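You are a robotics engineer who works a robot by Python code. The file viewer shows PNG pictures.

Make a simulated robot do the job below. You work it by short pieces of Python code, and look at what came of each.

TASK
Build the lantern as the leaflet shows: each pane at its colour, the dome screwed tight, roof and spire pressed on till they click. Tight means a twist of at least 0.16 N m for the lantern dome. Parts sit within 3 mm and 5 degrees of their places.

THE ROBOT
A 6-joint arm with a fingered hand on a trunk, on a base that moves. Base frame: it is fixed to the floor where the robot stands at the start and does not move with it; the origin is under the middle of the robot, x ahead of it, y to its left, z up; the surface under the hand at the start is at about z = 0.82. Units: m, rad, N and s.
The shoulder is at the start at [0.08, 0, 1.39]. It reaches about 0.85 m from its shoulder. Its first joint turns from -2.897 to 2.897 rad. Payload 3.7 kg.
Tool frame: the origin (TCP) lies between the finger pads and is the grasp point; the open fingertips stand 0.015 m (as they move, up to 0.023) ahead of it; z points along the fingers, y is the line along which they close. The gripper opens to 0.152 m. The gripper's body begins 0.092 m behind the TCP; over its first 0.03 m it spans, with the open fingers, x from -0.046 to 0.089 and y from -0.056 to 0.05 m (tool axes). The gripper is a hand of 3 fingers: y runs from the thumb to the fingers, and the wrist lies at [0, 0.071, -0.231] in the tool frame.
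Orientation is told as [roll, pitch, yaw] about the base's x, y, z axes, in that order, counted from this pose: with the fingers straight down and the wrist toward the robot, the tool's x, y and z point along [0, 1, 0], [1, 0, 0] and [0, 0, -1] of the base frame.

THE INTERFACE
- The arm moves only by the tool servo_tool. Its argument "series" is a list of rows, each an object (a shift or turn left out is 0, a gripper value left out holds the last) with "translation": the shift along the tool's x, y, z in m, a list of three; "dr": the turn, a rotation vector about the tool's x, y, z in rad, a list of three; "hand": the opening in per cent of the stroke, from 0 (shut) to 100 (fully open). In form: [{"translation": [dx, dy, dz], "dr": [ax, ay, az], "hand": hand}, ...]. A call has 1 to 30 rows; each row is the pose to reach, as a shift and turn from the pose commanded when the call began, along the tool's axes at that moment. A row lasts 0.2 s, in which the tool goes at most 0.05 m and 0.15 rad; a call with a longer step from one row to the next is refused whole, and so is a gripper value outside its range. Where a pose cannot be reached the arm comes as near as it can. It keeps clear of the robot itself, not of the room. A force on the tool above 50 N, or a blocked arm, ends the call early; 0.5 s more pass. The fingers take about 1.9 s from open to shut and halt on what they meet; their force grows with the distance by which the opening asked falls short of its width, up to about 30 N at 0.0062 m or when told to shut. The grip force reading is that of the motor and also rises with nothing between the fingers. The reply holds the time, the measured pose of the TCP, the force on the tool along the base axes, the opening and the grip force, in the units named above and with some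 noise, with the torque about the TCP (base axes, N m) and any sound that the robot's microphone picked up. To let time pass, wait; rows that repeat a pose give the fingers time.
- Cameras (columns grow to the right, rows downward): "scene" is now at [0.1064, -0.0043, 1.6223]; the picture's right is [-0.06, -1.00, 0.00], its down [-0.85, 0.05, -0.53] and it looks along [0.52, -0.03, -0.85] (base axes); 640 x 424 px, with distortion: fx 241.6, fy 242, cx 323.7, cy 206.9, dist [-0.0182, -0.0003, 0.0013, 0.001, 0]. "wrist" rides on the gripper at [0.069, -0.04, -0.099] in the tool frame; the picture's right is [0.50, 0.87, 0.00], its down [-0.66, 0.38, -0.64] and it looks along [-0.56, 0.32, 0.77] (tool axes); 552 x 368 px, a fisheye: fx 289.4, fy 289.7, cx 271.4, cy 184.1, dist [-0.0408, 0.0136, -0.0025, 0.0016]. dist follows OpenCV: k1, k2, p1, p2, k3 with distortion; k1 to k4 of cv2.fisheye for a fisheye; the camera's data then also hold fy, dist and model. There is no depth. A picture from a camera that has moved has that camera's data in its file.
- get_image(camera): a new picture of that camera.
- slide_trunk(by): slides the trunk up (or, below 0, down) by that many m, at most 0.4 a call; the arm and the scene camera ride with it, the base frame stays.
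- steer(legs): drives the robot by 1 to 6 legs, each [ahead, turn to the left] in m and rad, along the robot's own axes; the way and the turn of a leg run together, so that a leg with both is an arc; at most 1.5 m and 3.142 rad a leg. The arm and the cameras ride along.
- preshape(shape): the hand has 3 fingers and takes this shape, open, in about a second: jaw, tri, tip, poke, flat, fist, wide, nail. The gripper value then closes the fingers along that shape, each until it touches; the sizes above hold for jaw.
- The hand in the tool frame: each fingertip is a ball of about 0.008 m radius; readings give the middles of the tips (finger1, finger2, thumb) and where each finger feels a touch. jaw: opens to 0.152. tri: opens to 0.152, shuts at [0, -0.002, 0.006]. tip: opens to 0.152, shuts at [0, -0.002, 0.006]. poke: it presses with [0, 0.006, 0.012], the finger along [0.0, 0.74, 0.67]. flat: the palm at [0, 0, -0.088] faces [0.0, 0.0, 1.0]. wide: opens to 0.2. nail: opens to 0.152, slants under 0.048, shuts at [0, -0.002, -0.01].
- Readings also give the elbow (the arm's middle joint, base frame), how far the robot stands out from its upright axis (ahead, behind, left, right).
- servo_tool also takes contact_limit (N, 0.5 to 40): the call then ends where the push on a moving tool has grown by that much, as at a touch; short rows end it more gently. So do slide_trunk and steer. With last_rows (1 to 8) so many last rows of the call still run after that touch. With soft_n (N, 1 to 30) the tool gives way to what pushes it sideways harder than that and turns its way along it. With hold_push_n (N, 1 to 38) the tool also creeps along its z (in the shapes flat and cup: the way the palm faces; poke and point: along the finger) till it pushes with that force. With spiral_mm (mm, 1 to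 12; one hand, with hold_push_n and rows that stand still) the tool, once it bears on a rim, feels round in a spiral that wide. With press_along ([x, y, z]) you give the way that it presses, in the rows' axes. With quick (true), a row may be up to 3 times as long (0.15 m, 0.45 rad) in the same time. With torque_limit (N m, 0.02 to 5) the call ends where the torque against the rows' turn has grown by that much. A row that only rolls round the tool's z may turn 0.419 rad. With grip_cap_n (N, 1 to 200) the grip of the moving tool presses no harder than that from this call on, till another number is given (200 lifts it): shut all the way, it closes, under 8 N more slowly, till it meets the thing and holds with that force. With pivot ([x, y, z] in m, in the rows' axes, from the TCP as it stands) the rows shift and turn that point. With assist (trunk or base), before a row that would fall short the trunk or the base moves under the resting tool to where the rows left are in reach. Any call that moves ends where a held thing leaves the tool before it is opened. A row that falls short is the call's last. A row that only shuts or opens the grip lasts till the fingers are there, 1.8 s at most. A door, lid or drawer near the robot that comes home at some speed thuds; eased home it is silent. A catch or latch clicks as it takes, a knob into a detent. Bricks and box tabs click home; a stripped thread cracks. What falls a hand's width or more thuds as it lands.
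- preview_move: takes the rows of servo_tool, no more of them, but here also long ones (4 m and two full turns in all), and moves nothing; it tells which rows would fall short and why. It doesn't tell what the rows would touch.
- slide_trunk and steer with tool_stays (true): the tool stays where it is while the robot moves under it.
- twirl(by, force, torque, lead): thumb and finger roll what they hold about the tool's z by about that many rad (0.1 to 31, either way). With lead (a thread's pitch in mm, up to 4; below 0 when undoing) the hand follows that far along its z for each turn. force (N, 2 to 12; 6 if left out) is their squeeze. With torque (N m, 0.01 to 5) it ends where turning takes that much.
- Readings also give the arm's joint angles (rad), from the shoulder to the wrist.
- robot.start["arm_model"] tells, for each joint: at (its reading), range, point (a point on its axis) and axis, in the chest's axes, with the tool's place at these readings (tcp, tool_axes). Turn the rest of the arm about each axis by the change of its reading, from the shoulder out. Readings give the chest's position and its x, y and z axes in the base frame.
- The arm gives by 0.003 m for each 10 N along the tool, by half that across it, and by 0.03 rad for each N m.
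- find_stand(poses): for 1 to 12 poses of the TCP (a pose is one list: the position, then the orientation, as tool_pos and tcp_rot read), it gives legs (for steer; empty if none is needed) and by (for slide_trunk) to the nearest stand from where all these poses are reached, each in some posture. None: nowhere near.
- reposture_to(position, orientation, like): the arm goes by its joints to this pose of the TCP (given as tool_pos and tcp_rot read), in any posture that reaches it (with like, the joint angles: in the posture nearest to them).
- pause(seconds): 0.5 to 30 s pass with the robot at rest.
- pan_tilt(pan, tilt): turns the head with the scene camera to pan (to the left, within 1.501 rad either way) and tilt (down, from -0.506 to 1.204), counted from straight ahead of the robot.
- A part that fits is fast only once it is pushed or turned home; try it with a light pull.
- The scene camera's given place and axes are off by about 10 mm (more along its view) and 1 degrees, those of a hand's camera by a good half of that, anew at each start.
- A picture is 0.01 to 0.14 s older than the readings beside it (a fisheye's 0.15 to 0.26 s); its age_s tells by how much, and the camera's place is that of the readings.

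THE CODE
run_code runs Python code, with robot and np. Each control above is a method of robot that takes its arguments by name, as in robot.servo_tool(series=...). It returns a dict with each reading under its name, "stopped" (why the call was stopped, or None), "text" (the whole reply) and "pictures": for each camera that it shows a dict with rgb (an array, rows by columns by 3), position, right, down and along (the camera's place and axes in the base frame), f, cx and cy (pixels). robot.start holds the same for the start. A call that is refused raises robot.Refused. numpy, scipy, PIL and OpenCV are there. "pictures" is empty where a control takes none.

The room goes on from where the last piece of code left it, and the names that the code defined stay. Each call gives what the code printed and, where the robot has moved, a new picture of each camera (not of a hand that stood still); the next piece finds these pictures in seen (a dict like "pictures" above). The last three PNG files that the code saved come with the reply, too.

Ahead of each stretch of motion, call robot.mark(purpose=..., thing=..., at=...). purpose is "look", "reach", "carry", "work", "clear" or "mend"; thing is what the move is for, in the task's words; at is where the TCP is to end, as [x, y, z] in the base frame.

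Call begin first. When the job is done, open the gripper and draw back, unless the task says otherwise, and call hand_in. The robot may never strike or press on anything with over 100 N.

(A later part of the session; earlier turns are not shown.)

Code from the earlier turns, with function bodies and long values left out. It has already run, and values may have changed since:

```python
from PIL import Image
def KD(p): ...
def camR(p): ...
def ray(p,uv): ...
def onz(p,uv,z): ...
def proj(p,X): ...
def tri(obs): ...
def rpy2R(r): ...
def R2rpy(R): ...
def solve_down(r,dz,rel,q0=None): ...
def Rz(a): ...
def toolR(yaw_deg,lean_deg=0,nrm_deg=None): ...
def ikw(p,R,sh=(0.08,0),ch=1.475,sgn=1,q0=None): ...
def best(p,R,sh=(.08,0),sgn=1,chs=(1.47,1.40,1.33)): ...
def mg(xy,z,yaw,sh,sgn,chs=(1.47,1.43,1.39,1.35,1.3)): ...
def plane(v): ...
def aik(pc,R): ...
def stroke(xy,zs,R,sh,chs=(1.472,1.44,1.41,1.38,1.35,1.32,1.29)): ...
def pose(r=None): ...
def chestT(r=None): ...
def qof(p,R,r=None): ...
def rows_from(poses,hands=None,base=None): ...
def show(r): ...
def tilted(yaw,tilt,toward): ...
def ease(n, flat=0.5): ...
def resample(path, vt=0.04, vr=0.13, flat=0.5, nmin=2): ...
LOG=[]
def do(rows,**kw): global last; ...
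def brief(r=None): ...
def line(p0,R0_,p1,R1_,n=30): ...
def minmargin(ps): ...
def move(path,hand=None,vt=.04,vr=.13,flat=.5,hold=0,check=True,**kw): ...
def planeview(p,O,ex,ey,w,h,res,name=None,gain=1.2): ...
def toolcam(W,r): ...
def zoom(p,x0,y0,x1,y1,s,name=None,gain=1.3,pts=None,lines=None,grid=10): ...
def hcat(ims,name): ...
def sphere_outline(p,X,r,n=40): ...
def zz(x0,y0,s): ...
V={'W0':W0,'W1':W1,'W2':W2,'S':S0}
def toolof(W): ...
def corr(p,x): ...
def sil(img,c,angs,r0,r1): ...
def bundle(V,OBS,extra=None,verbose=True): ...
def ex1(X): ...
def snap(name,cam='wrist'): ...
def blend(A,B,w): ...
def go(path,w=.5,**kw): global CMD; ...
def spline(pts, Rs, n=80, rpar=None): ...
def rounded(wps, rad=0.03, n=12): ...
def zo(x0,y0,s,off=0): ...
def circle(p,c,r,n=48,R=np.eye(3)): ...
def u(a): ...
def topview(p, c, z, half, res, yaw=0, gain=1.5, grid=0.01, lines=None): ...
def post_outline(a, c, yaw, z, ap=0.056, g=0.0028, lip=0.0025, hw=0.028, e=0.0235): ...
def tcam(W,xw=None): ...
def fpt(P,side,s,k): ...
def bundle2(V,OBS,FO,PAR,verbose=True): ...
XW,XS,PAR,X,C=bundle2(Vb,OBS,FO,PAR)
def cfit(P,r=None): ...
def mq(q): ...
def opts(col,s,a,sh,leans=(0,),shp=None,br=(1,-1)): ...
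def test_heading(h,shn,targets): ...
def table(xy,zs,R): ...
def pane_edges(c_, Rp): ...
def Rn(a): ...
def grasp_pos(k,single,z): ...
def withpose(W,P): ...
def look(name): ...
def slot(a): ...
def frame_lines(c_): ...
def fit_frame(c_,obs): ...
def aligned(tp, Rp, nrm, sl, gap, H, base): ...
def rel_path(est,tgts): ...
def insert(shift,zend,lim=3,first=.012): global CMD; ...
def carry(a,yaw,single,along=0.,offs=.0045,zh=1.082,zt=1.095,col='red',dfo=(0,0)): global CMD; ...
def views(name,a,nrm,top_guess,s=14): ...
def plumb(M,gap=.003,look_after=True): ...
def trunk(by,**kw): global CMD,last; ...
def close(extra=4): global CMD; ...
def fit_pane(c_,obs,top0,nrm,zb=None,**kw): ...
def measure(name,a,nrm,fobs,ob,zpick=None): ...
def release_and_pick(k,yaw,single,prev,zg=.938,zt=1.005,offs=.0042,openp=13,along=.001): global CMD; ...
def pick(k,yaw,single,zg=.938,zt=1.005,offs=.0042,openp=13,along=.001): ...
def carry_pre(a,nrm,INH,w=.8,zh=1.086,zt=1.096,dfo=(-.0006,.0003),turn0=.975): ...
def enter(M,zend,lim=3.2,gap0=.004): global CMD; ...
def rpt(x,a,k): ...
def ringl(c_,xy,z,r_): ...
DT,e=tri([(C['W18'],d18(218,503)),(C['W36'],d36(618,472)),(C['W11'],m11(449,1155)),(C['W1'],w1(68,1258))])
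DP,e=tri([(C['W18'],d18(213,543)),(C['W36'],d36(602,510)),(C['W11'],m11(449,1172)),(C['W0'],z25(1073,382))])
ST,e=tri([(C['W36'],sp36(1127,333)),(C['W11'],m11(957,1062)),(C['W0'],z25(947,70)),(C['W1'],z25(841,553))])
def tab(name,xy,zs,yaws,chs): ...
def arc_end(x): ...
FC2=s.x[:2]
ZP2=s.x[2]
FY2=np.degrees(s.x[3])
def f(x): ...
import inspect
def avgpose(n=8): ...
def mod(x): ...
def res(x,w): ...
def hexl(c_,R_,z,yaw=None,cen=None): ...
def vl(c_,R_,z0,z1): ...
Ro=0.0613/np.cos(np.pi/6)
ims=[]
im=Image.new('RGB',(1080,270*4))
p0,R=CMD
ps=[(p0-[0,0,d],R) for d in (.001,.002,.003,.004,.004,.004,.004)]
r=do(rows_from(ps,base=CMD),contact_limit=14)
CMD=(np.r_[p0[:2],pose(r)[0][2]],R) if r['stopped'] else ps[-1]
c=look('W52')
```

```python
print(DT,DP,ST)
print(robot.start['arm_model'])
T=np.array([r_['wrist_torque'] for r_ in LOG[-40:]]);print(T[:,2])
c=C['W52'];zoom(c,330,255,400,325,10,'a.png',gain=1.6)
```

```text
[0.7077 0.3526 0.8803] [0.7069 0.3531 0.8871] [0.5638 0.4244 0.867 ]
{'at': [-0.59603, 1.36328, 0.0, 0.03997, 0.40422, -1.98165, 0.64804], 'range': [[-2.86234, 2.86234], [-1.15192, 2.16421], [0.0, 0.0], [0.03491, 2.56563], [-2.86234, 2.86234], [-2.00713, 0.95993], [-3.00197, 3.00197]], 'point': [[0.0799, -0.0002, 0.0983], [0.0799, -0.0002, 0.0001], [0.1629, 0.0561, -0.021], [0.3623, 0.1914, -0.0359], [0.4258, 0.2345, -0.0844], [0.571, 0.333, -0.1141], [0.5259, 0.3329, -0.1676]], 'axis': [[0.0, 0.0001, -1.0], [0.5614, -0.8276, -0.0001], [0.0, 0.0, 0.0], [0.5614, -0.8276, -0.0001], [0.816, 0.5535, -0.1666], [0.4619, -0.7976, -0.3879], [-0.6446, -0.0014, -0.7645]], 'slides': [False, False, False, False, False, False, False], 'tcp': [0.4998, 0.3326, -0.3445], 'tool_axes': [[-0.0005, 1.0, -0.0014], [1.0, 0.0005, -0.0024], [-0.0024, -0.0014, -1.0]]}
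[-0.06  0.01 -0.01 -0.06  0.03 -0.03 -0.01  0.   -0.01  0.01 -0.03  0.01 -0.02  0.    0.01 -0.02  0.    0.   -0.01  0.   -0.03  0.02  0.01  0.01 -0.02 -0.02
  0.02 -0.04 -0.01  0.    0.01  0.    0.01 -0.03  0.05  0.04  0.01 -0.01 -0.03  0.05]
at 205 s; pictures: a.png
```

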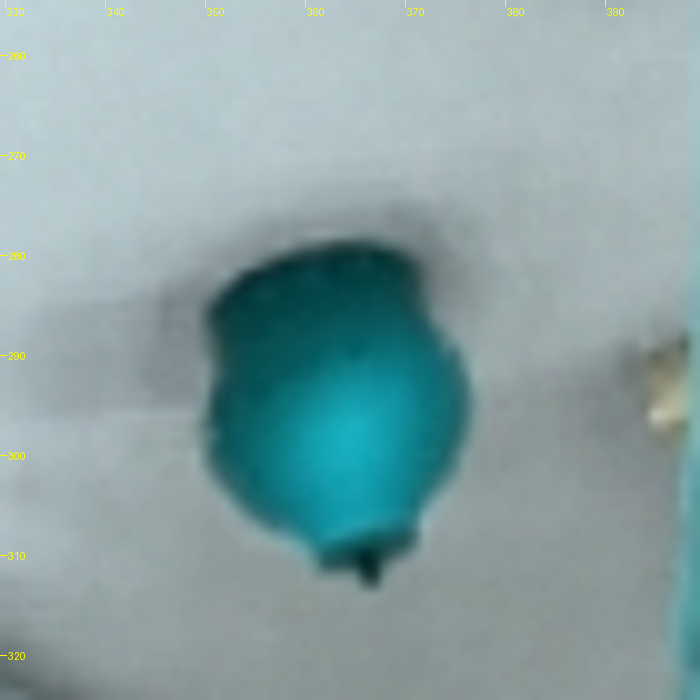

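```python
def qch(p,R,ch):
    c_,Rc=chestT(None);c_=np.r_[c_[:2],ch];return aik(Rc.T@(p-c_),Rc.T@R)
def okq(q): return q is not None and q[5]>-1.98 and q[5]<.93 and abs(q[6])<2.97 and q[3]>.3 and q[3]<2.5 and -1.12<q[1]<2.1
for z in (1.033,1.05,1.075):
  for ch in (1.472,1.43,1.39,1.35):
    ys=[y for y in range(-180,180,5) if okq(qch(np.array([.4992,-.0899,z]),toolR(np.radians(y)) if False else rpy2R([0,0,np.radians(y)]),ch))]
    print(z,ch,ys[:1],ys[-1:],len(ys))
for nm,p in (('dome',[.7075,.3527,.856]),('domeup',[.7075,.3527,1.07]),('spire',[.564,.424,.835])):
  for ch in (1.472,1.43,1.39):
    ys=[y for y in range(0,360,5) if okq(qch(np.array(p),rpy2R([0,0,np.radians(y)]),ch))]
    print(nm,ch,ys)
```

```text
1.033 1.472 [-180] [175] 36
1.033 1.43 [-180] [175] 32
1.033 1.39 [-180] [175] 28
1.033 1.35 [-180] [175] 23
1.05 1.472 [-180] [175] 34
1.05 1.43 [-180] [175] 30
1.05 1.39 [-180] [175] 26
1.05 1.35 [-180] [175] 20
1.075 1.472 [-180] [175] 32
1.075 1.43 [-180] [175] 28
1.075 1.39 [-180] [175] 21
1.075 1.35 [70] [175] 16
dome 1.472 [105, 110, 115, 120, 125, 130, 135, 140, 145, 150, 155, 160, 165, 170, 175, 190, 195, 200, 205, 210, 215, 220, 225, 230, 235, 240, 245, 250, 255, 260]
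dome 1.43 [80, 85, 90, 95, 100, 105, 110, 115, 120, 125, 130, 135, 140, 145, 150, 155, 160, 165, 170, 175, 195, 200, 205, 210, 215, 220, 225, 230, 235, 240, 245, 250, 255, 260, 265, 270, 275, 280, 285, 290]
dome 1.39 [50, 55, 60, 65, 70, 75, 80, 85, 90, 95, 100, 105, 110, 115, 120, 125, 130, 135, 140, 145, 150, 155, 160, 165, 170, 175, 195, 200, 205, 210, 215, 220, 225, 230, 235, 240, 245, 250, 255, 260, 265, 270, 275, 280, 285, 290, 295, 300, 305, 310, 315]
domeup 1.472 [100, 105, 110, 115, 120, 125, 130, 135, 140, 145, 150, 155, 160, 165, 170, 195, 200, 205, 210, 215, 220, 225, 230, 235, 240, 245, 250, 255, 260, 265, 270]
domeup 1.43 [110, 115, 120, 125, 130, 135, 140, 145, 150, 155, 160, 165, 170, 200, 205, 210, 215, 220, 225, 230, 235, 240, 245, 250, 255]
domeup 1.39 [120, 125, 130, 135, 140, 145, 150, 155, 160, 165, 170, 200, 205, 210, 215, 220, 225, 230, 235, 240, 245]
spire 1.472 [0, 5, 10, 15, 20, 25, 30, 35, 40, 45, 50, 55, 60, 65, 70, 75, 80, 85, 90, 95, 100, 105, 110, 115, 120, 125, 130, 135, 140, 145, 150, 155, 160, 165, 170, 175, 180, 185, 190, 205, 210, 215, 220, 225, 230, 235, 240, 245, 250, 255, 260, 265, 270, 275, 280, 285, 290, 295, 300, 305, 310, 315, 320, 325, 330, 335, 340, 345, 350, 355]
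spire 1.43 [75, 80, 85, 90, 95, 100, 105, 110, 115, 120, 125, 130, 135, 140, 145, 150, 155, 160, 165, 170, 175, 180, 185, 190, 205, 210, 215, 220, 225, 230, 235, 240, 245, 250, 255, 260, 265, 270, 275, 280, 285, 290, 295, 300, 305, 310, 315, 320]
spire 1.39 [95, 100, 105, 110, 115, 120, 125, 130, 135, 140, 145, 150, 155, 160, 165, 170, 175, 180, 185, 190, 205, 210, 215, 220, 225, 230, 235, 240, 245, 250, 255, 260, 265, 270, 275, 280, 285, 290, 295, 300]
at 205 s; pictures: none, as the robot has not moved
```

```python
for z in (1.033,1.05,1.075):
    print(z,[y for y in range(0,360,5) if okq(qch(np.array([.4992,-.0899,z]),rpy2R([0,0,np.radians(y)]),1.472))])
for y in (105,90,70,50,30,20): print(y,qch(np.array([.4992,-.0899,1.036]),rpy2R([0,0,np.radians(y)]),1.472))
for y in (120,130,140,150,160): print(y,qch(np.array([.7075,.3527,.856]),rpy2R([0,0,np.radians(y)]),1.472))
```

```text
1.033 [25, 30, 35, 40, 45, 50, 55, 60, 65, 70, 75, 80, 85, 90, 95, 100, 105, 110, 135, 140, 145, 150, 155, 160, 165, 170, 175, 180, 185, 190, 195, 200, 205, 210, 215, 220]
1.05 [30, 35, 40, 45, 50, 55, 60, 65, 70, 75, 80, 85, 90, 95, 100, 105, 110, 135, 140, 145, 150, 155, 160, 165, 170, 175, 180, 185, 190, 195, 200, 205, 210, 215]
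1.075 [35, 40, 45, 50, 55, 60, 65, 70, 75, 80, 85, 90, 95, 100, 105, 110, 135, 140, 145, 150, 155, 160, 165, 170, 175, 180, 185, 190, 195, 200, 205, 210]
105 [ 1.434   0.4309  0.      1.619  -0.2322 -1.3903 -2.8179]
90 [ 1.3964  0.4562  0.      1.5756 -0.4074 -1.4576 -2.5564]
70 [ 1.3597  0.5095  0.      1.482  -0.5894 -1.5905 -2.2314]
50 [ 1.3419  0.5799  0.      1.3545 -0.7007 -1.7504 -1.9258]
30 [ 1.3427  0.6611  0.      1.202  -0.7346 -1.9154 -1.6211]
20 [ 1.3493  0.704   0.      1.1193 -0.7205 -1.9935 -1.4625]
120 [ 0.278   0.5512  0.      0.7098 -0.7391 -1.133  -1.6053]
130 [ 0.2891  0.4915  0.      0.819  -0.7049 -1.0519 -1.7926]
140 [ 0.3052  0.4443  0.      0.9018 -0.6453 -0.9635 -1.9895]
150 [ 0.326   0.4073  0.      0.9645 -0.555  -0.8762 -2.2058]
160 [ 0.3508  0.3799  0.      1.0098 -0.429  -0.7988 -2.4495]
at 205 s; pictures: none, as the robot has not moved
```

```python
p0,R=CMD;print(p0)
pU=p0+[0.0003,0.0005,0.05]
robot.mark(purpose='clear',thing='roof',at=pU.tolist())
ps=[(p0+[0,0,.003],R),(p0+[0,0,.004],R),(p0+[0,0,.007],R),(p0+[0,0,.018],R),(p0+[0,0,.034],R),(p0+[0,0,.046],R),(pU,R),(pU,R),(pU,R)]
r=do(rows_from(ps,[34,44,52,55,55,55,55,55,55],base=CMD));brief(r);CMD=blend((pU,R),pose(),.4)
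c=look('W53')
zoom(c,130,0,430,200,4,'b.png',gain=1.1,grid=20,lines=[ringl(c,[.4992,-.0899],1.0122,.0183),hexl(c,.0766,.9722)])
```

```text
[ 0.4993 -0.0908  1.0109]
t 206.6 stop None pos [ 0.4974 -0.0914  1.061 ] rpy [  0.06  -0.29 101.24] F [-0.9, -0.7, -0.9] T [0.01, -0.01, 0.0] w 0.0828 g 0.0 
  q [1.428, 0.464, 0.0, 1.663, -0.274, -1.482, -2.777] chest [0.1637, 0.2844, 1.473] {'mean force': [-0.5, 0.04, 0.59], "joints allow a turn about the tool's z of": [1.222, -0.175]}
at 207 s; pictures: scene, wrist, b.png
```

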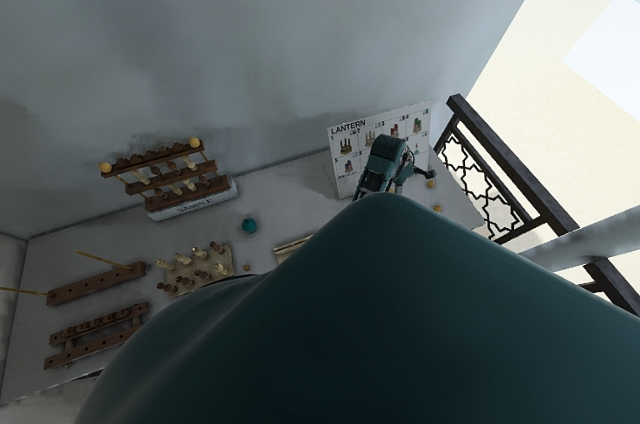

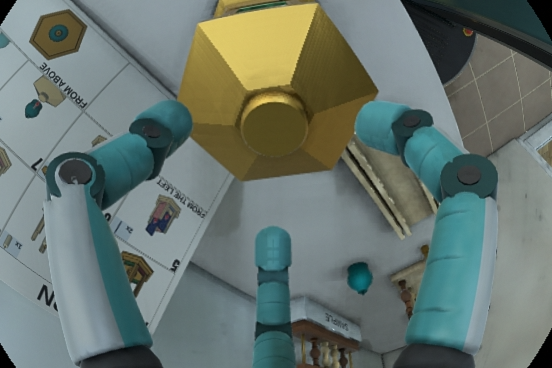

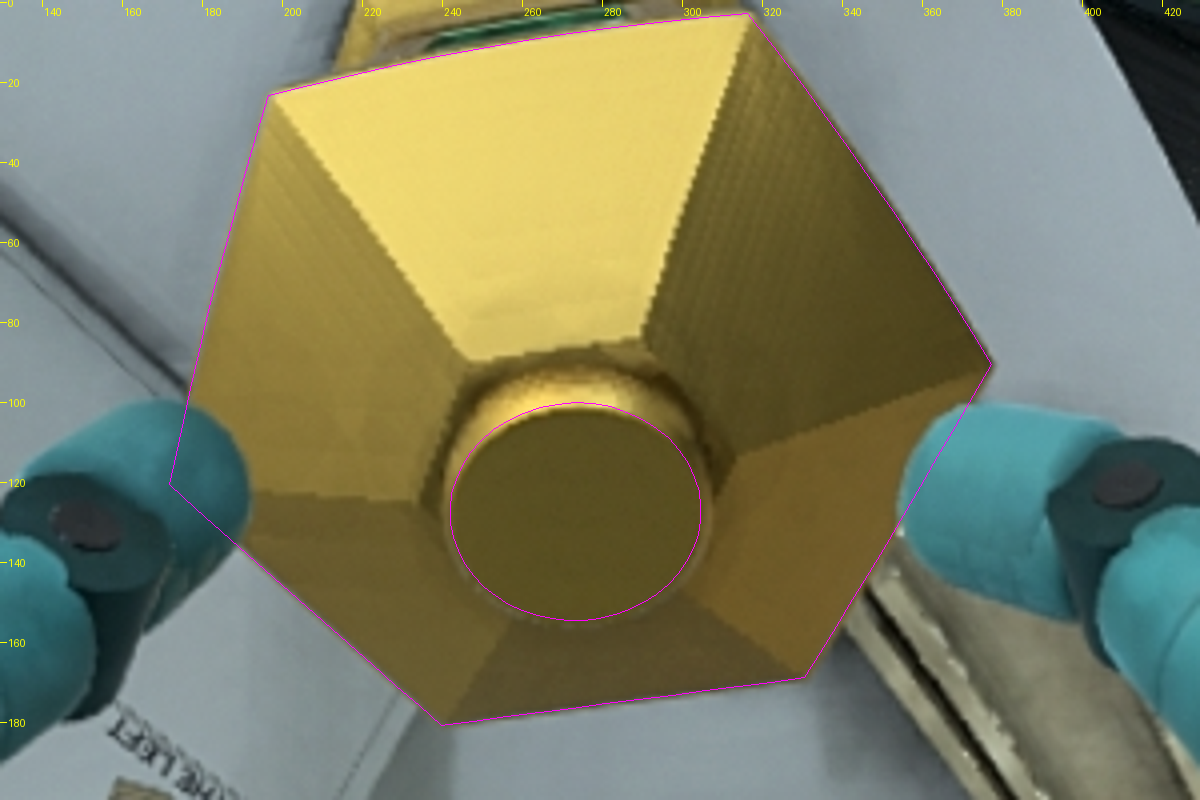

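```python
Rd=rpy2R([0,0,np.radians(135)]);pH=np.array([.7075,.3527,.915])
pm=np.array([.56,.045,1.05]);pm2=np.array([.703,.343,.985])
path=rounded([CMD,(pm,blend((pm,CMD[1]),(pm,Rd),.3)[1]),(pm2,Rd),(pH,Rd)],rad=[.08,.05])
print(minmargin(path))
robot.mark(purpose='reach',thing='dome',at=[.7075,.3527,.856])
r=go(path,vt=.045,hold=2)
c=look('W54')
zoom(c,190,40,360,200,6,'b.png',gain=1.4,grid=10,lines=[ringl(c,DT[:2],.8803,.01),ringl(c,DT[:2],.85,.028),ringl(c,DT[:2],.821,.023)])
```

```text
{'q4': (np.float64(1.19), np.float64(1.9)), 'q6': np.float64(-1.58), 'q7': (np.float64(-2.77), np.float64(-2.07))}
t 210.3 stop None pos [0.7079 0.3518 0.9141] rpy [ -0.11   0.34 134.76] F [-1.1, 0.7, 0.1] T [0.03, 0.0, 0.0] w 0.0829 g 0.0 
  q [0.295, 0.407, 0.0, 1.19, -0.607, -1.223, -2.059] chest [0.1636, 0.2847, 1.473] {'mean force': [0.07, -0.2, -0.36], "joints allow a turn about the tool's z of": [1.222, -0.698]}
   err mm [ 0.4 -0.9 -0.9] deg [-0.16 -0.32 -0.24]
at 210 s; pictures: scene, wrist, b.png
```

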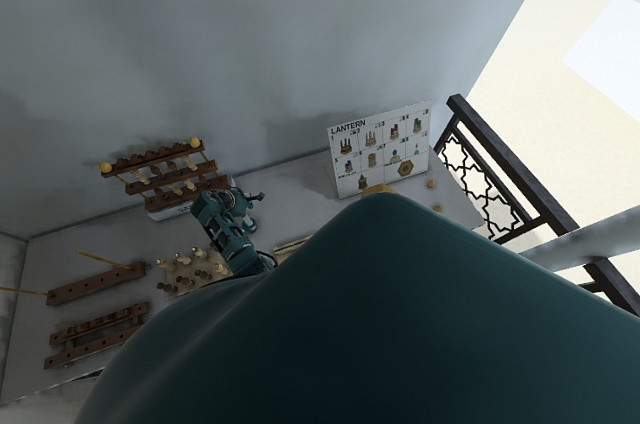

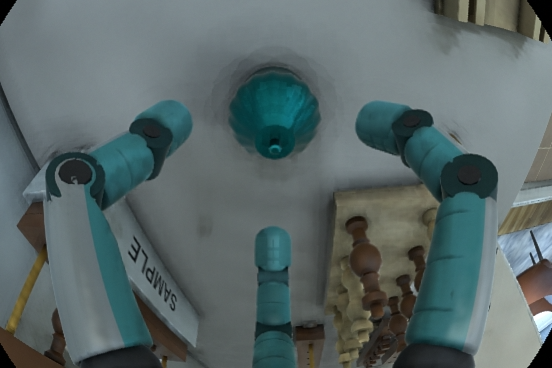

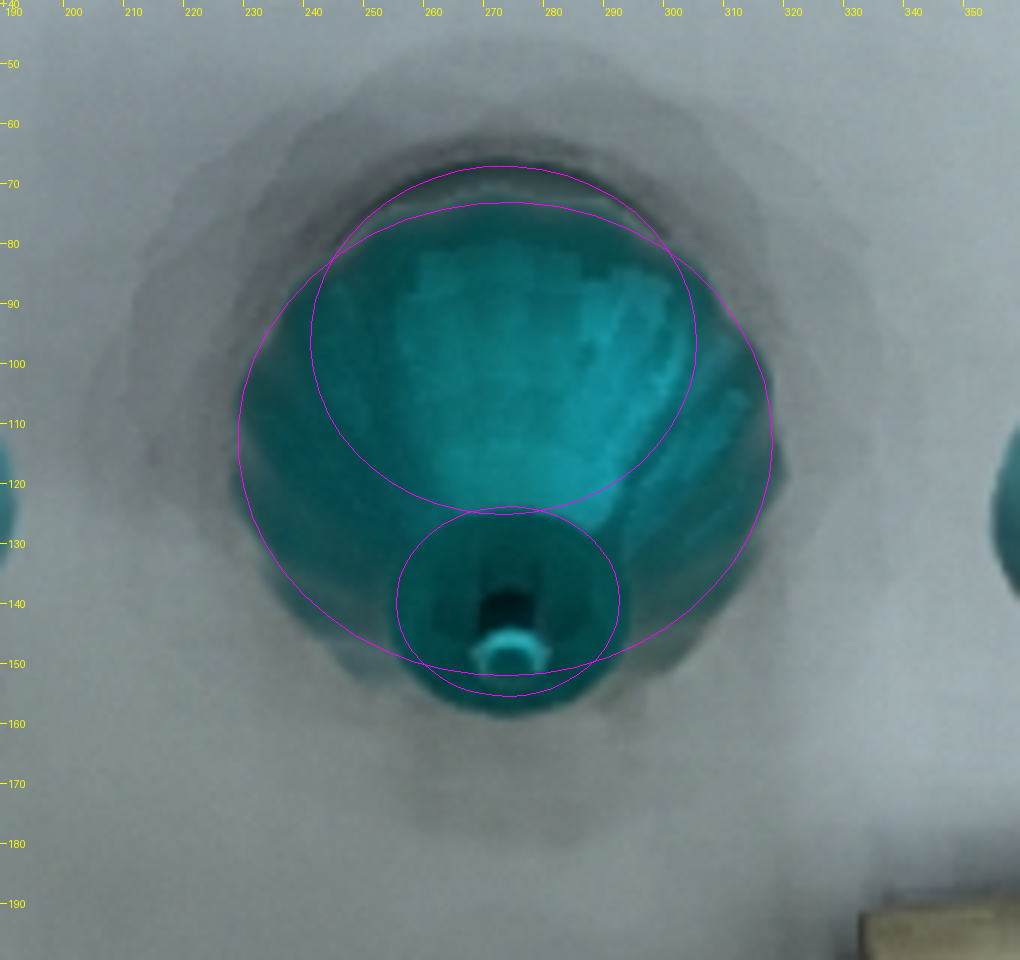

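```python
# silhouette-based profile: for each z, the largest ring radius that stays inside the dome's mask in each view
import cv2
from scipy import ndimage
def dmask(c_,cen,s=6,w=70):
    uv=proj(c_,np.r_[cen,.85])[0];x0,y0=int(uv[0]-w),int(uv[1]-w);x0=max(x0,0);y0=max(y0,0)
    a=cv2.resize(c_['rgb'][y0:y0+2*w,x0:x0+2*w].astype(np.float32),None,fx=s,fy=s,interpolation=cv2.INTER_CUBIC)
    k=(a[...,1]+a[...,2])/2-a[...,0];sat=k/((a[...,1]+a[...,2])/2+5)
    m=ndimage.gaussian_filter(sat,2)>.27;lab,n=ndimage.label(m);m=ndimage.binary_fill_holes(lab==lab[int((uv[1]-y0)*s),int((uv[0]-x0)*s)])
    return m,x0,y0,s
cen=np.array([.7076,.3528])
out={}
for n in ('W50','W51','W52','W53','W54'):
    m,x0,y0,s=dmask(C[n],cen,w=70 if n=='W54' else 24);rr=[]
    for z in np.arange(.822,.89,.004):
        best=0
        for r_ in np.arange(.001,.035,.0003):
            uv=ringl(C[n],cen,z,r_);X=((uv[:,0]+.5-x0)*s).astype(int).clip(0,m.shape[1]-1);Y=((uv[:,1]+.5-y0)*s).astype(int).clip(0,m.shape[0]-1)
            if m[Y,X].mean()>.85: best=r_
        rr.append(best)
    print(n,(np.array(rr)*1e3).round(1))
print(np.arange(.822,.89,.004))
prof=[(.821,.023),(.835,.023),(.845,.0275),(.85,.0285),(.855,.028),(.865,.022),(.873,.013),(.881,.0105)]
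ims=[]
for n in ('W52','W53'):
    uv=proj(C[n],np.r_[cen,.85])[0].astype(int)
    ims+=[zoom(C[n],uv[0]-22,uv[1]-25,uv[0]+22,uv[1]+25,12,gain=1.6,lines=[ringl(C[n],cen,z,r_) for z,r_ in prof[::1]],grid=0)]
hcat(ims).save('a.png') if True else None
```

```text
W50 [24.4 24.1 24.7 25.6 26.8 28.3 28.9 29.5 28.9 27.7 25.9 23.5 19.9 16.6 13.6  9.4  3.7  0. ]
W51 [24.4 24.4 24.7 25.6 27.1 28.6 29.5 29.5 28.6 27.1 25.  22.  18.4 15.1 12.4  7.   1.9  0. ]
W52 [24.1 24.1 24.7 25.9 27.4 28.3 29.2 29.5 28.3 26.8 24.7 21.7 17.8 14.8 12.1  6.4  1.9  0. ]
W53 [23.8 24.1 24.7 25.  26.5 27.7 28.9 29.2 28.9 27.7 25.9 23.2 19.6 16.3 13.6 10.6  5.2  0. ]
W54 [22.9 22.3 23.2 24.4 25.6 26.5 27.4 27.7 26.8 25.3 22.9 20.5 18.1 15.4 13.  10.9  8.2  5.5]
[0.822 0.826 0.83  0.834 0.838 0.842 0.846 0.85  0.854 0.858 0.862 0.866 0.87  0.874 0.878 0.882 0.886 0.89 ]
Traceback (most recent call last):
  File "code106", line 28, in <module>
    hcat(ims).save('a.png') if True else None
    ~~~~^^^^^
TypeError: hcat() missing 1 required positional argument: 'name'
at 210 s; pictures: none, as the robot has not moved
```

```python
c=C['W54']
print('board corner',onz(c,np.array([333,192.]),.833),'spindle foot',onz(c,np.array([356,222.]),.835),'sample',onz(c,np.array([45,165.]),.821))
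# centre from the collar's foot, the bulb and the top disc
print(onz(c,np.array([274.5,141.2]),.8803),onz(c,np.array([274.3,149.3]),.887))
DC=np.array([.7076,.3531])
pG=np.r_[DC-(Rd@np.array([0,.0008,0]))[:2],.8560]
r=go(line(*CMD,pG,Rd),vt=.025,hold=1,hand=lambda s:55-7*np.clip(s,0,1))
c=look('W55')
zoom(c,180,80,370,260,5,'b.png',gain=1.4,grid=10,lines=[ringl(c,DC,.8803,.0105),ringl(c,DC,.85,.0285)])
```

```text
board corner [0.6788 0.4424 0.833 ] spindle foot [0.6612 0.4847 0.835 ] sample [0.9562 0.3433 0.821 ]
[0.7077 0.3532 0.8803] [0.7081 0.354  0.887 ]
t 211.6 stop None pos [0.7085 0.353  0.856 ] rpy [  0.06  -0.23 134.82] F [0.4, -0.2, 0.3] T [0.0, 0.01, -0.01] w 0.0733 g 0.1 
  q [0.298, 0.471, 0.0, 0.855, -0.677, -1.009, -1.888] chest [0.1635, 0.2846, 1.473] {"joints allow a turn about the tool's z of": [0.524, -0.698]}
   err mm [0.3 0.5 0. ] deg [ 0.12  0.2  -0.18]
at 212 s; pictures: scene, wrist, b.png
```

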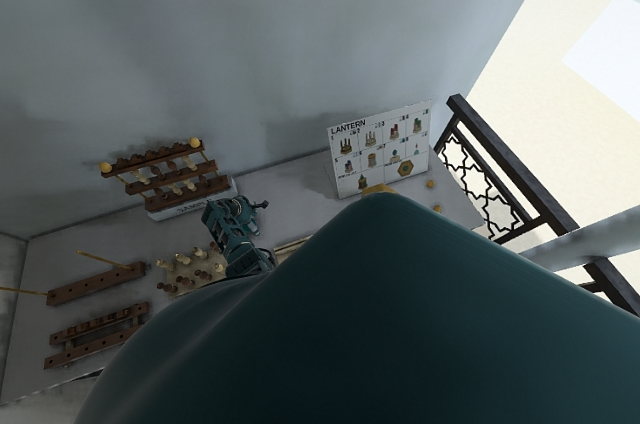

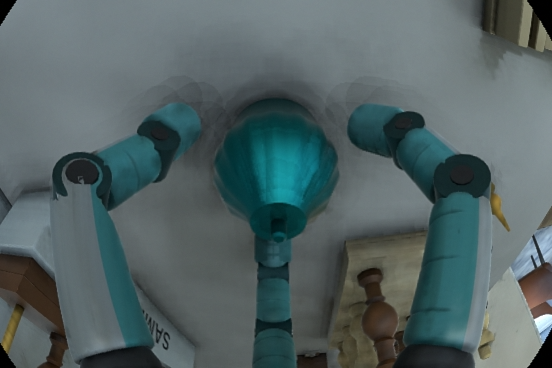

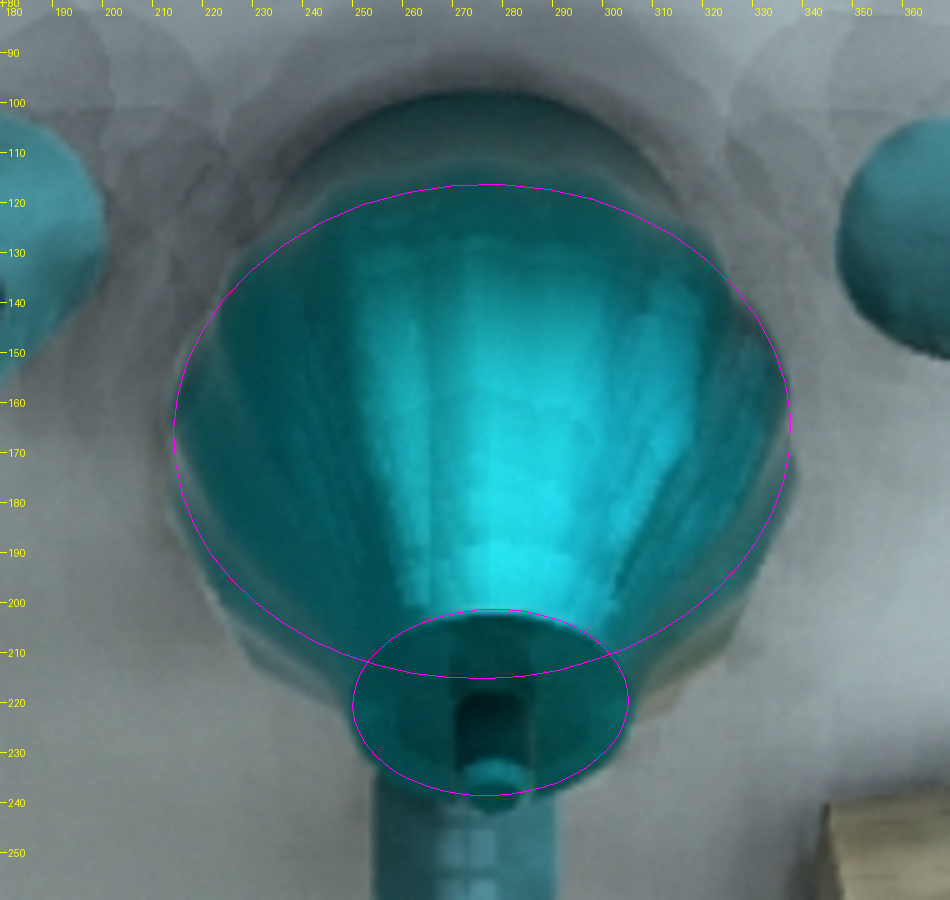

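```python
r=do([{'hand':0}]*7,grip_cap_n=16);brief(r);print(r['fingertips'])
CMD=blend(CMD,pose(),.3)
c=look('W56')
zoom(c,180,80,370,260,5,'b.png',gain=1.4,grid=10,lines=[ringl(c,DC,.8803,.0105),ringl(c,DC,.85,.0285),ringl(c,DC,.821,.023)])
```

```text
t 214.5 stop None pos [0.7087 0.3517 0.8559] rpy [  0.06  -0.29 134.82] F [0.3, -1.0, -0.2] T [0.03, 0.0, -0.02] w 0.0507 g 15.5 
  q [0.298, 0.471, 0.0, 0.853, -0.677, -1.007, -1.887] chest [0.1636, 0.2846, 1.473] {'mean force': [0.0, -0.16, 0.07], 'touch': [[0.0238, 0.0144, 0.0062], [-0.0255, 0.0147, 0.0063], [-0.0003, -0.0272, 0.0066]], "joints allow a turn about the tool's z of": [0.524, -0.698]}
[[0.0289, 0.0175, 0.0062], [-0.0293, 0.0174, 0.0054], [0.0001, -0.0319, 0.0051]]
at 215 s; pictures: scene, wrist, b.png
```

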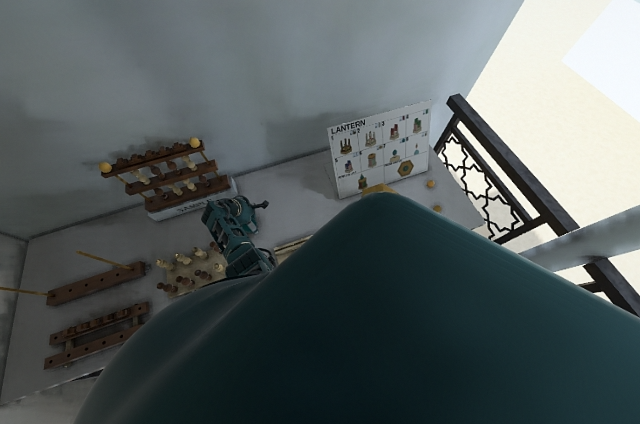

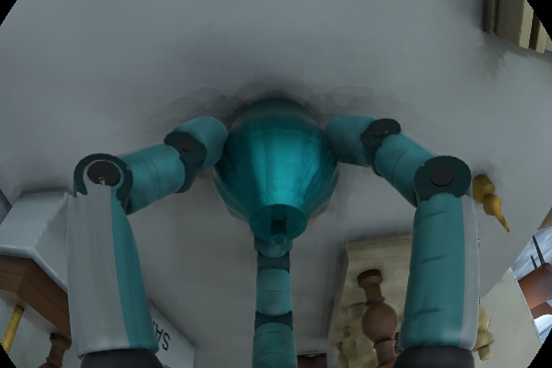

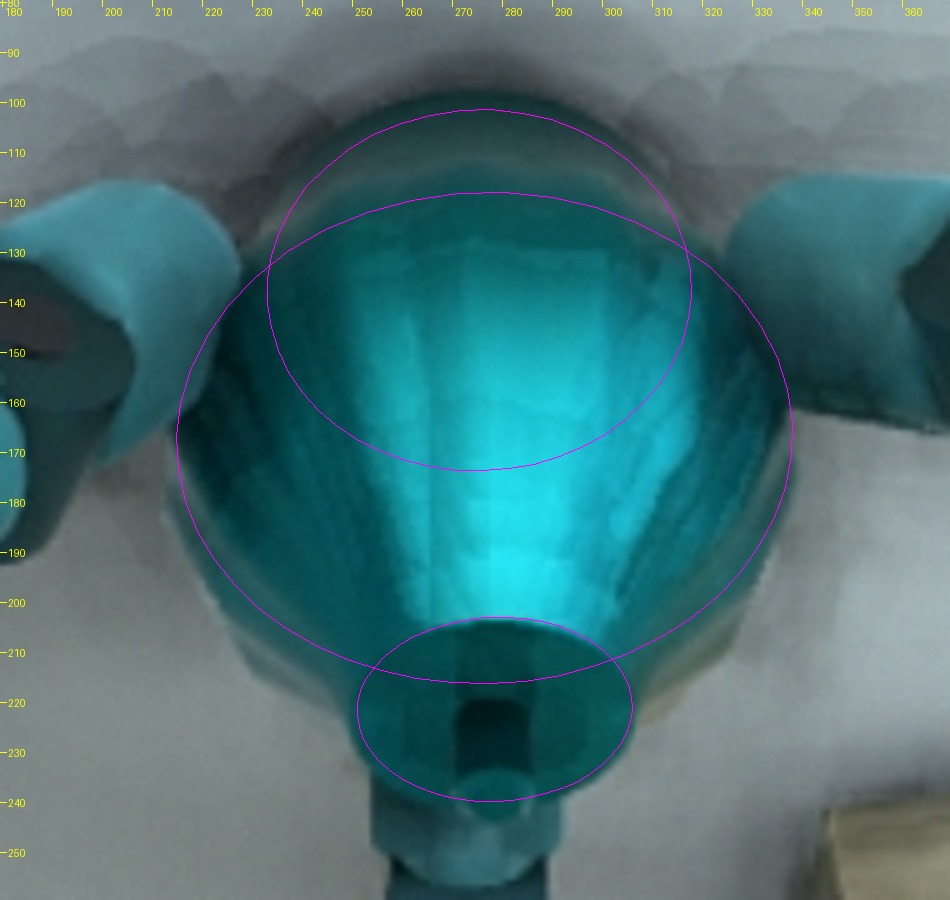

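```python
NK=np.array([.4994,-.0896]);OFF=np.array([-.0001,.0012,0])
def overN(yaw,z,off=OFF):
    R=rpy2R([0,0,np.radians(yaw)]);return np.r_[NK-(R@off)[:2],z],R
pE,Re=overN(107,1.056);p0,R0=CMD
path=rounded([CMD,(p0+[-.004,-.008,.12],R0),(np.array([.535,-.015,1.082]),blend((p0,R0),(p0,Re),.85)[1]),(pE+[0,0,.024],Re),(pE,Re)],rad=[.06,.06,.015])
print(minmargin(path))
robot.mark(purpose='carry',thing='dome',at=[pE[0],pE[1],1.042])
r=go(path,vt=.04,hold=3);print(r['fingertips'])
c=look('W57')
zoom(c,180,60,370,260,5,'b.png',gain=1.2,grid=10,lines=[ringl(c,NK,1.0122,.0183),hexl(c,.0256,.9982,cen=NK),ringl(c,NK,1.056-.035,.0238),ringl(c,NK,1.056+.0243,.0105)])
```

```text
{'q4': (np.float64(0.84), np.float64(1.93)), 'q6': np.float64(-1.61), 'q7': (np.float64(-2.88), np.float64(-1.88))}
t 219.6 stop None pos [ 0.4999 -0.09    1.0566] rpy [  0.11   0.06 107.2 ] F [0.6, -0.4, -1.3] T [-0.02, 0.01, -0.03] w 0.0507 g 16.0 
  q [1.438, 0.452, 0.0, 1.669, -0.206, -1.45, -2.871] chest [0.1637, 0.2844, 1.473] {'mean force': [-0.08, -0.03, -0.99], 'touch': [[0.0241, 0.0139, 0.0066], [-0.0256, 0.0146, 0.0054], [-0.0008, -0.0272, 0.0055]], "joints allow a turn about the tool's z of": [1.396, 0.0]}
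   err mm [0.2 0.8 0.6] deg [  0.04   0.37 135.08]
[[0.0289, 0.0175, 0.0062], [-0.0293, 0.0174, 0.0054], [0.0001, -0.0319, 0.0051]]
at 220 s; pictures: scene, wrist, b.png
```

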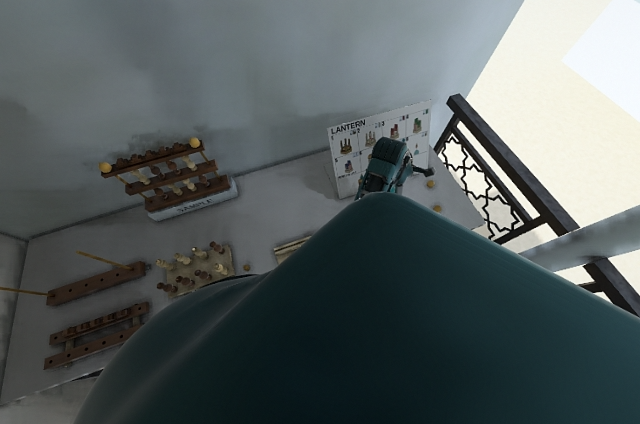

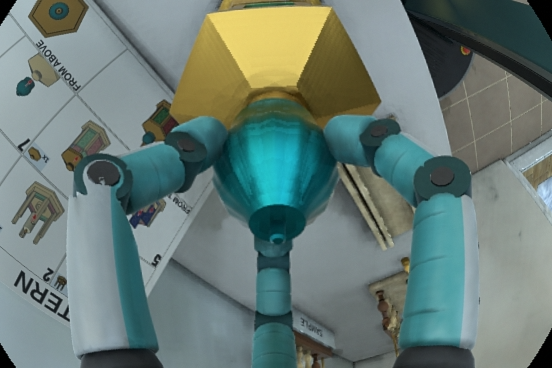

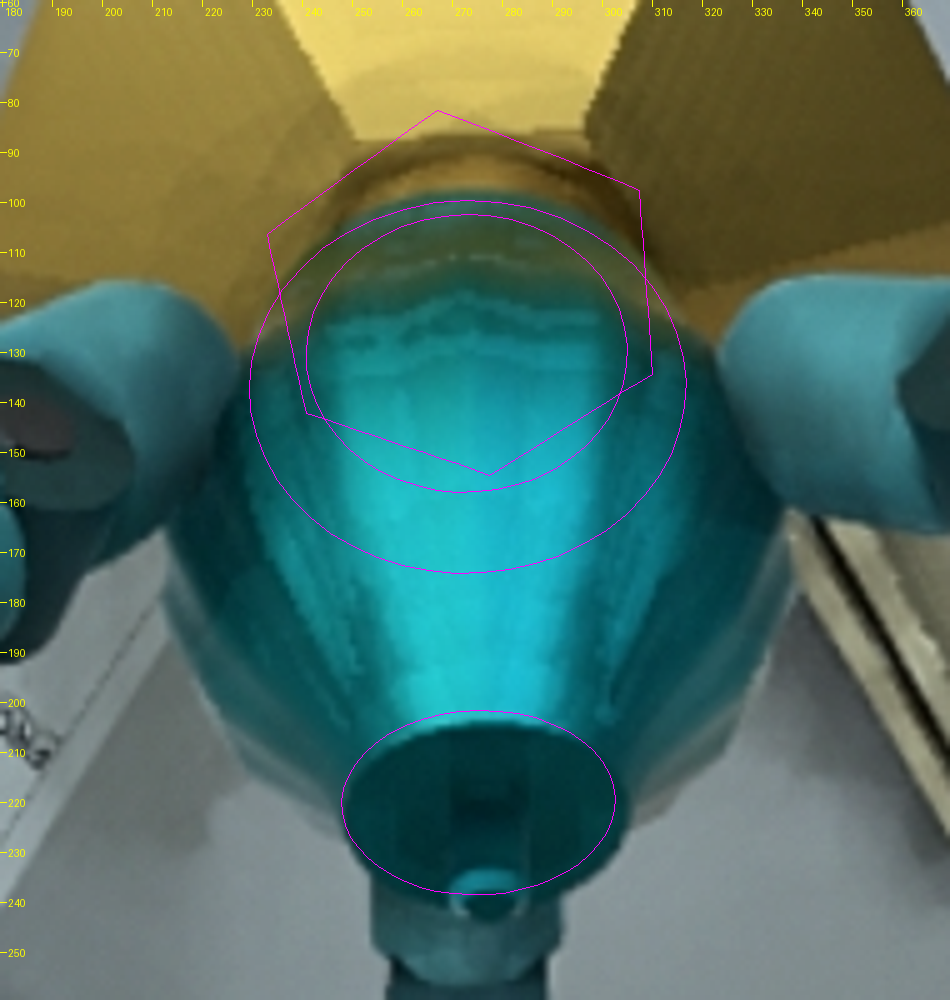

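```python
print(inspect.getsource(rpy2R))
import types
used=set()
def names(co):
    s=set(co.co_names)
    for k in co.co_consts:
        if isinstance(k,types.CodeType): s|=names(k)
    return s
for f in [go,move,do,rows_from,brief,look,snap,zoom,insert,trunk,ringl,onz,toolof,pose,line,rounded,rpy2R,R2rpy,blend,corr,withpose,proj,ray,camR,KD,qof,aik,chestT,minmargin,resample,ease,circle,u,tri]:
    used|=names(f.__code__)
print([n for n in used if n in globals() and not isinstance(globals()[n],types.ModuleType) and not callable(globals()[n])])
```

```text
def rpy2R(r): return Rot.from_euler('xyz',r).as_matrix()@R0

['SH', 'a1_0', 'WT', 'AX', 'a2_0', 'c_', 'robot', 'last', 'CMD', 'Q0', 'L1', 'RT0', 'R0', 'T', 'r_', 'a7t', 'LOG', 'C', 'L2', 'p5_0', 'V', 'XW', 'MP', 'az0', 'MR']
at 220 s; pictures: none, as the robot has not moved
```

```python
R0=np.array([[0,1,0],[1,0,0],[0,0,-1.]]).T
print(np.degrees(R2rpy(Re)),np.degrees(R2rpy(pose()[1])))
CMD=blend((pE,Re),pose(),.5)
c=look('W57');print(CMD[0],toolof(V['W57'])[0],np.degrees(R2rpy(toolof(V['W57'])[1])))
zoom(c,170,0,390,260,4,'b.png',gain=1.2,grid=10,lines=[hexl(c,.0766,.9722,cen=NK),hexl(c,.0256,.9982,cen=NK),ringl(c,NK,1.056-.035,.0238),ringl(c,NK,1.056+.0243,.0105)])
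```

```text
[  0.   0. 107.] [  0.1146   0.0573 107.2004]
[ 0.4998 -0.0904  1.0563] [ 0.5    -0.0903  1.0565] [  0.104   0.046 107.164]
at 220 s; pictures: b.png
```

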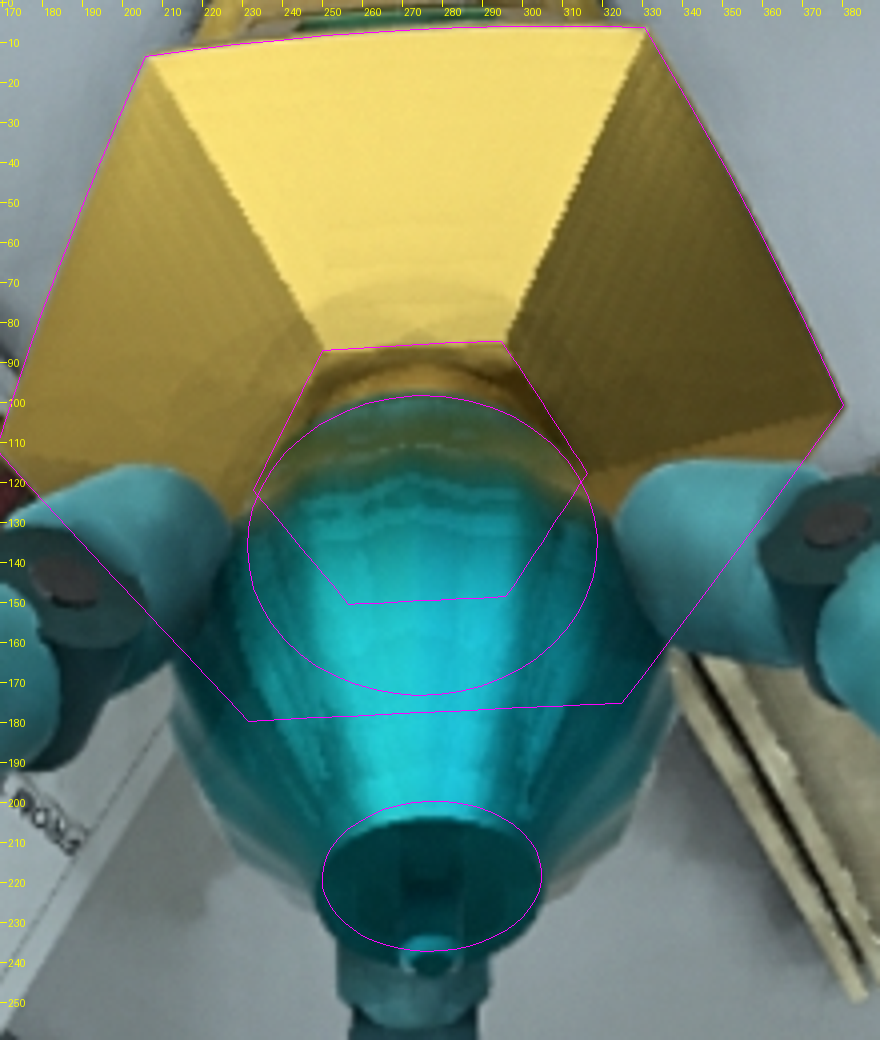

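```python
r=insert(np.array([0.,0.,0.]),1.034,lim=3,first=.04)
c=look('W58')
zoom(c,170,0,390,260,4,'b.png',gain=1.2,grid=10,lines=[hexl(c,.0766,.9722,cen=NK),hexl(c,.0256,.9982,cen=NK)])
```

```text
t 221.3 stop stopped in row 6: the force on the tool changed by as much as was asked; the commanded pose now lies on the row's line, as far along as the tool got pos [ 0.5005 -0.0913  1.0494] rpy [  0.11   0.06 107.2 ] F [-0.9, 0.8, -1.7] T [0.01, 0.03, -0.01] w 0.0505 g 15.5 
  q [1.44, 0.442, 0.0, 1.648, -0.204, -1.419, -2.866] chest [0.1634, 0.2848, 1.473] {'touch': [[0.0241, 0.0142, 0.0061], [-0.0246, 0.0139, 0.0056], [-0.001, -0.0263, 0.006]], "joints allow a turn about the tool's z of": [1.396, 0.0], 'stopped in row 6': "the force on the tool changed by as much as was asked; the commanded pose now lies on the row's line, as far along as the tool got"}
[[0.0293, 0.0168, 0.0058], [-0.0293, 0.0174, 0.0054], [0.0001, -0.0319, 0.0051]]
at 221 s; pictures: scene, wrist, b.png
```

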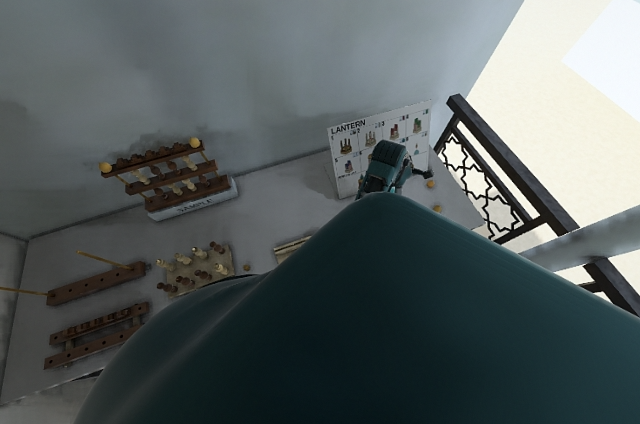

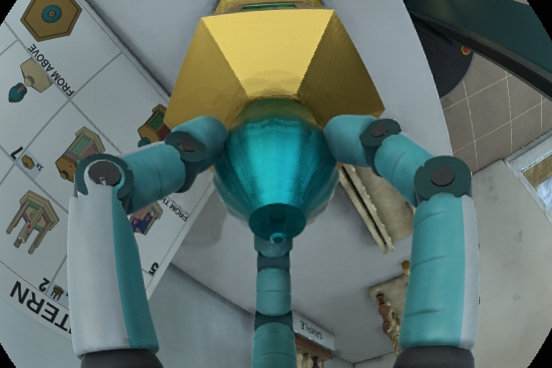

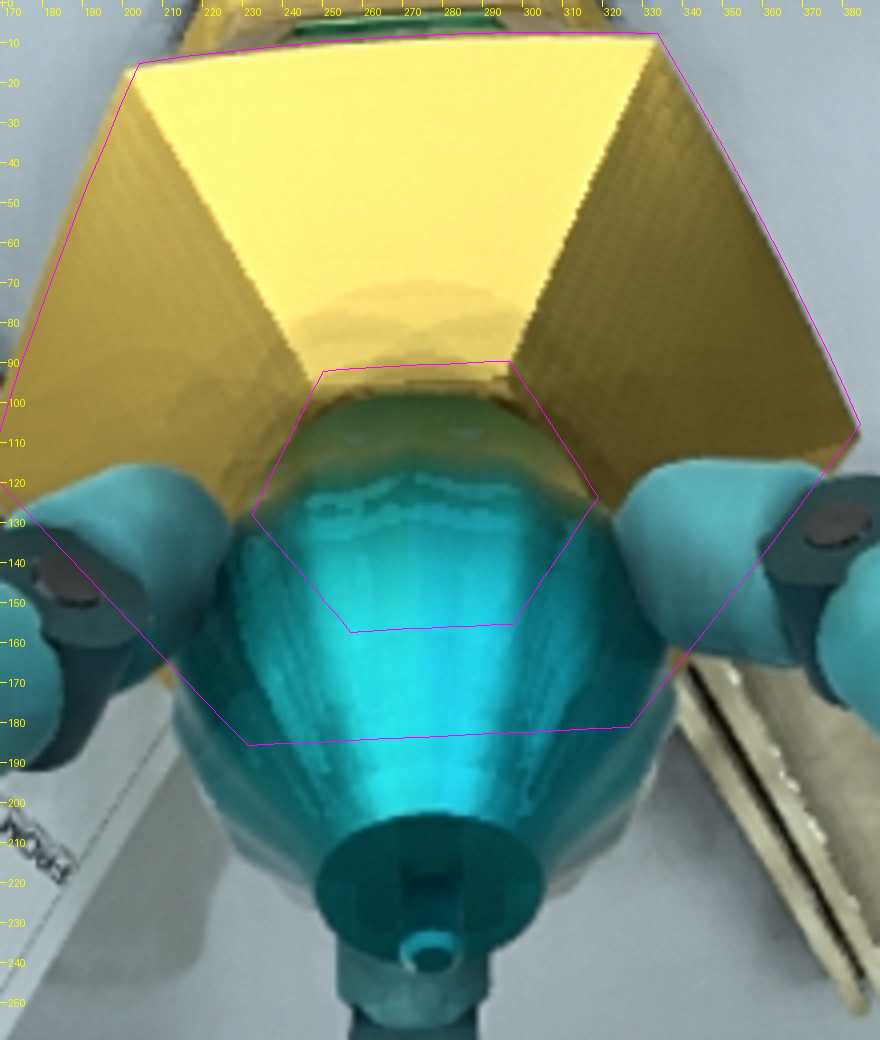

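```python
ims=[]
for n,box in (('W54',(250,120,300,165)),('W55',(245,195,311,250)),('W56',(245,195,311,250)),('W57',(245,195,311,250))):
    ims.append(zoom(C[n],*box,500/(box[2]-box[0]),gain=2.2,grid=10))
im=Image.new('RGB',(1000,900));[im.paste(x,(500*(i%2),450*(i//2))) for i,x in enumerate(ims)];im.save('a.png')
ims=[]
for n in ('W55','W56','W57','W58'):
    ims.append(zoom(C[n],225,78,325,135,5.5,gain=1.8,grid=10))
im=Image.new('RGB',(1100,630));[im.paste(x,(550*(i%2),315*(i//2))) for i,x in enumerate(ims)];im.save('b.png')
```

```text
at 221 s; pictures: a.png, b.png
```

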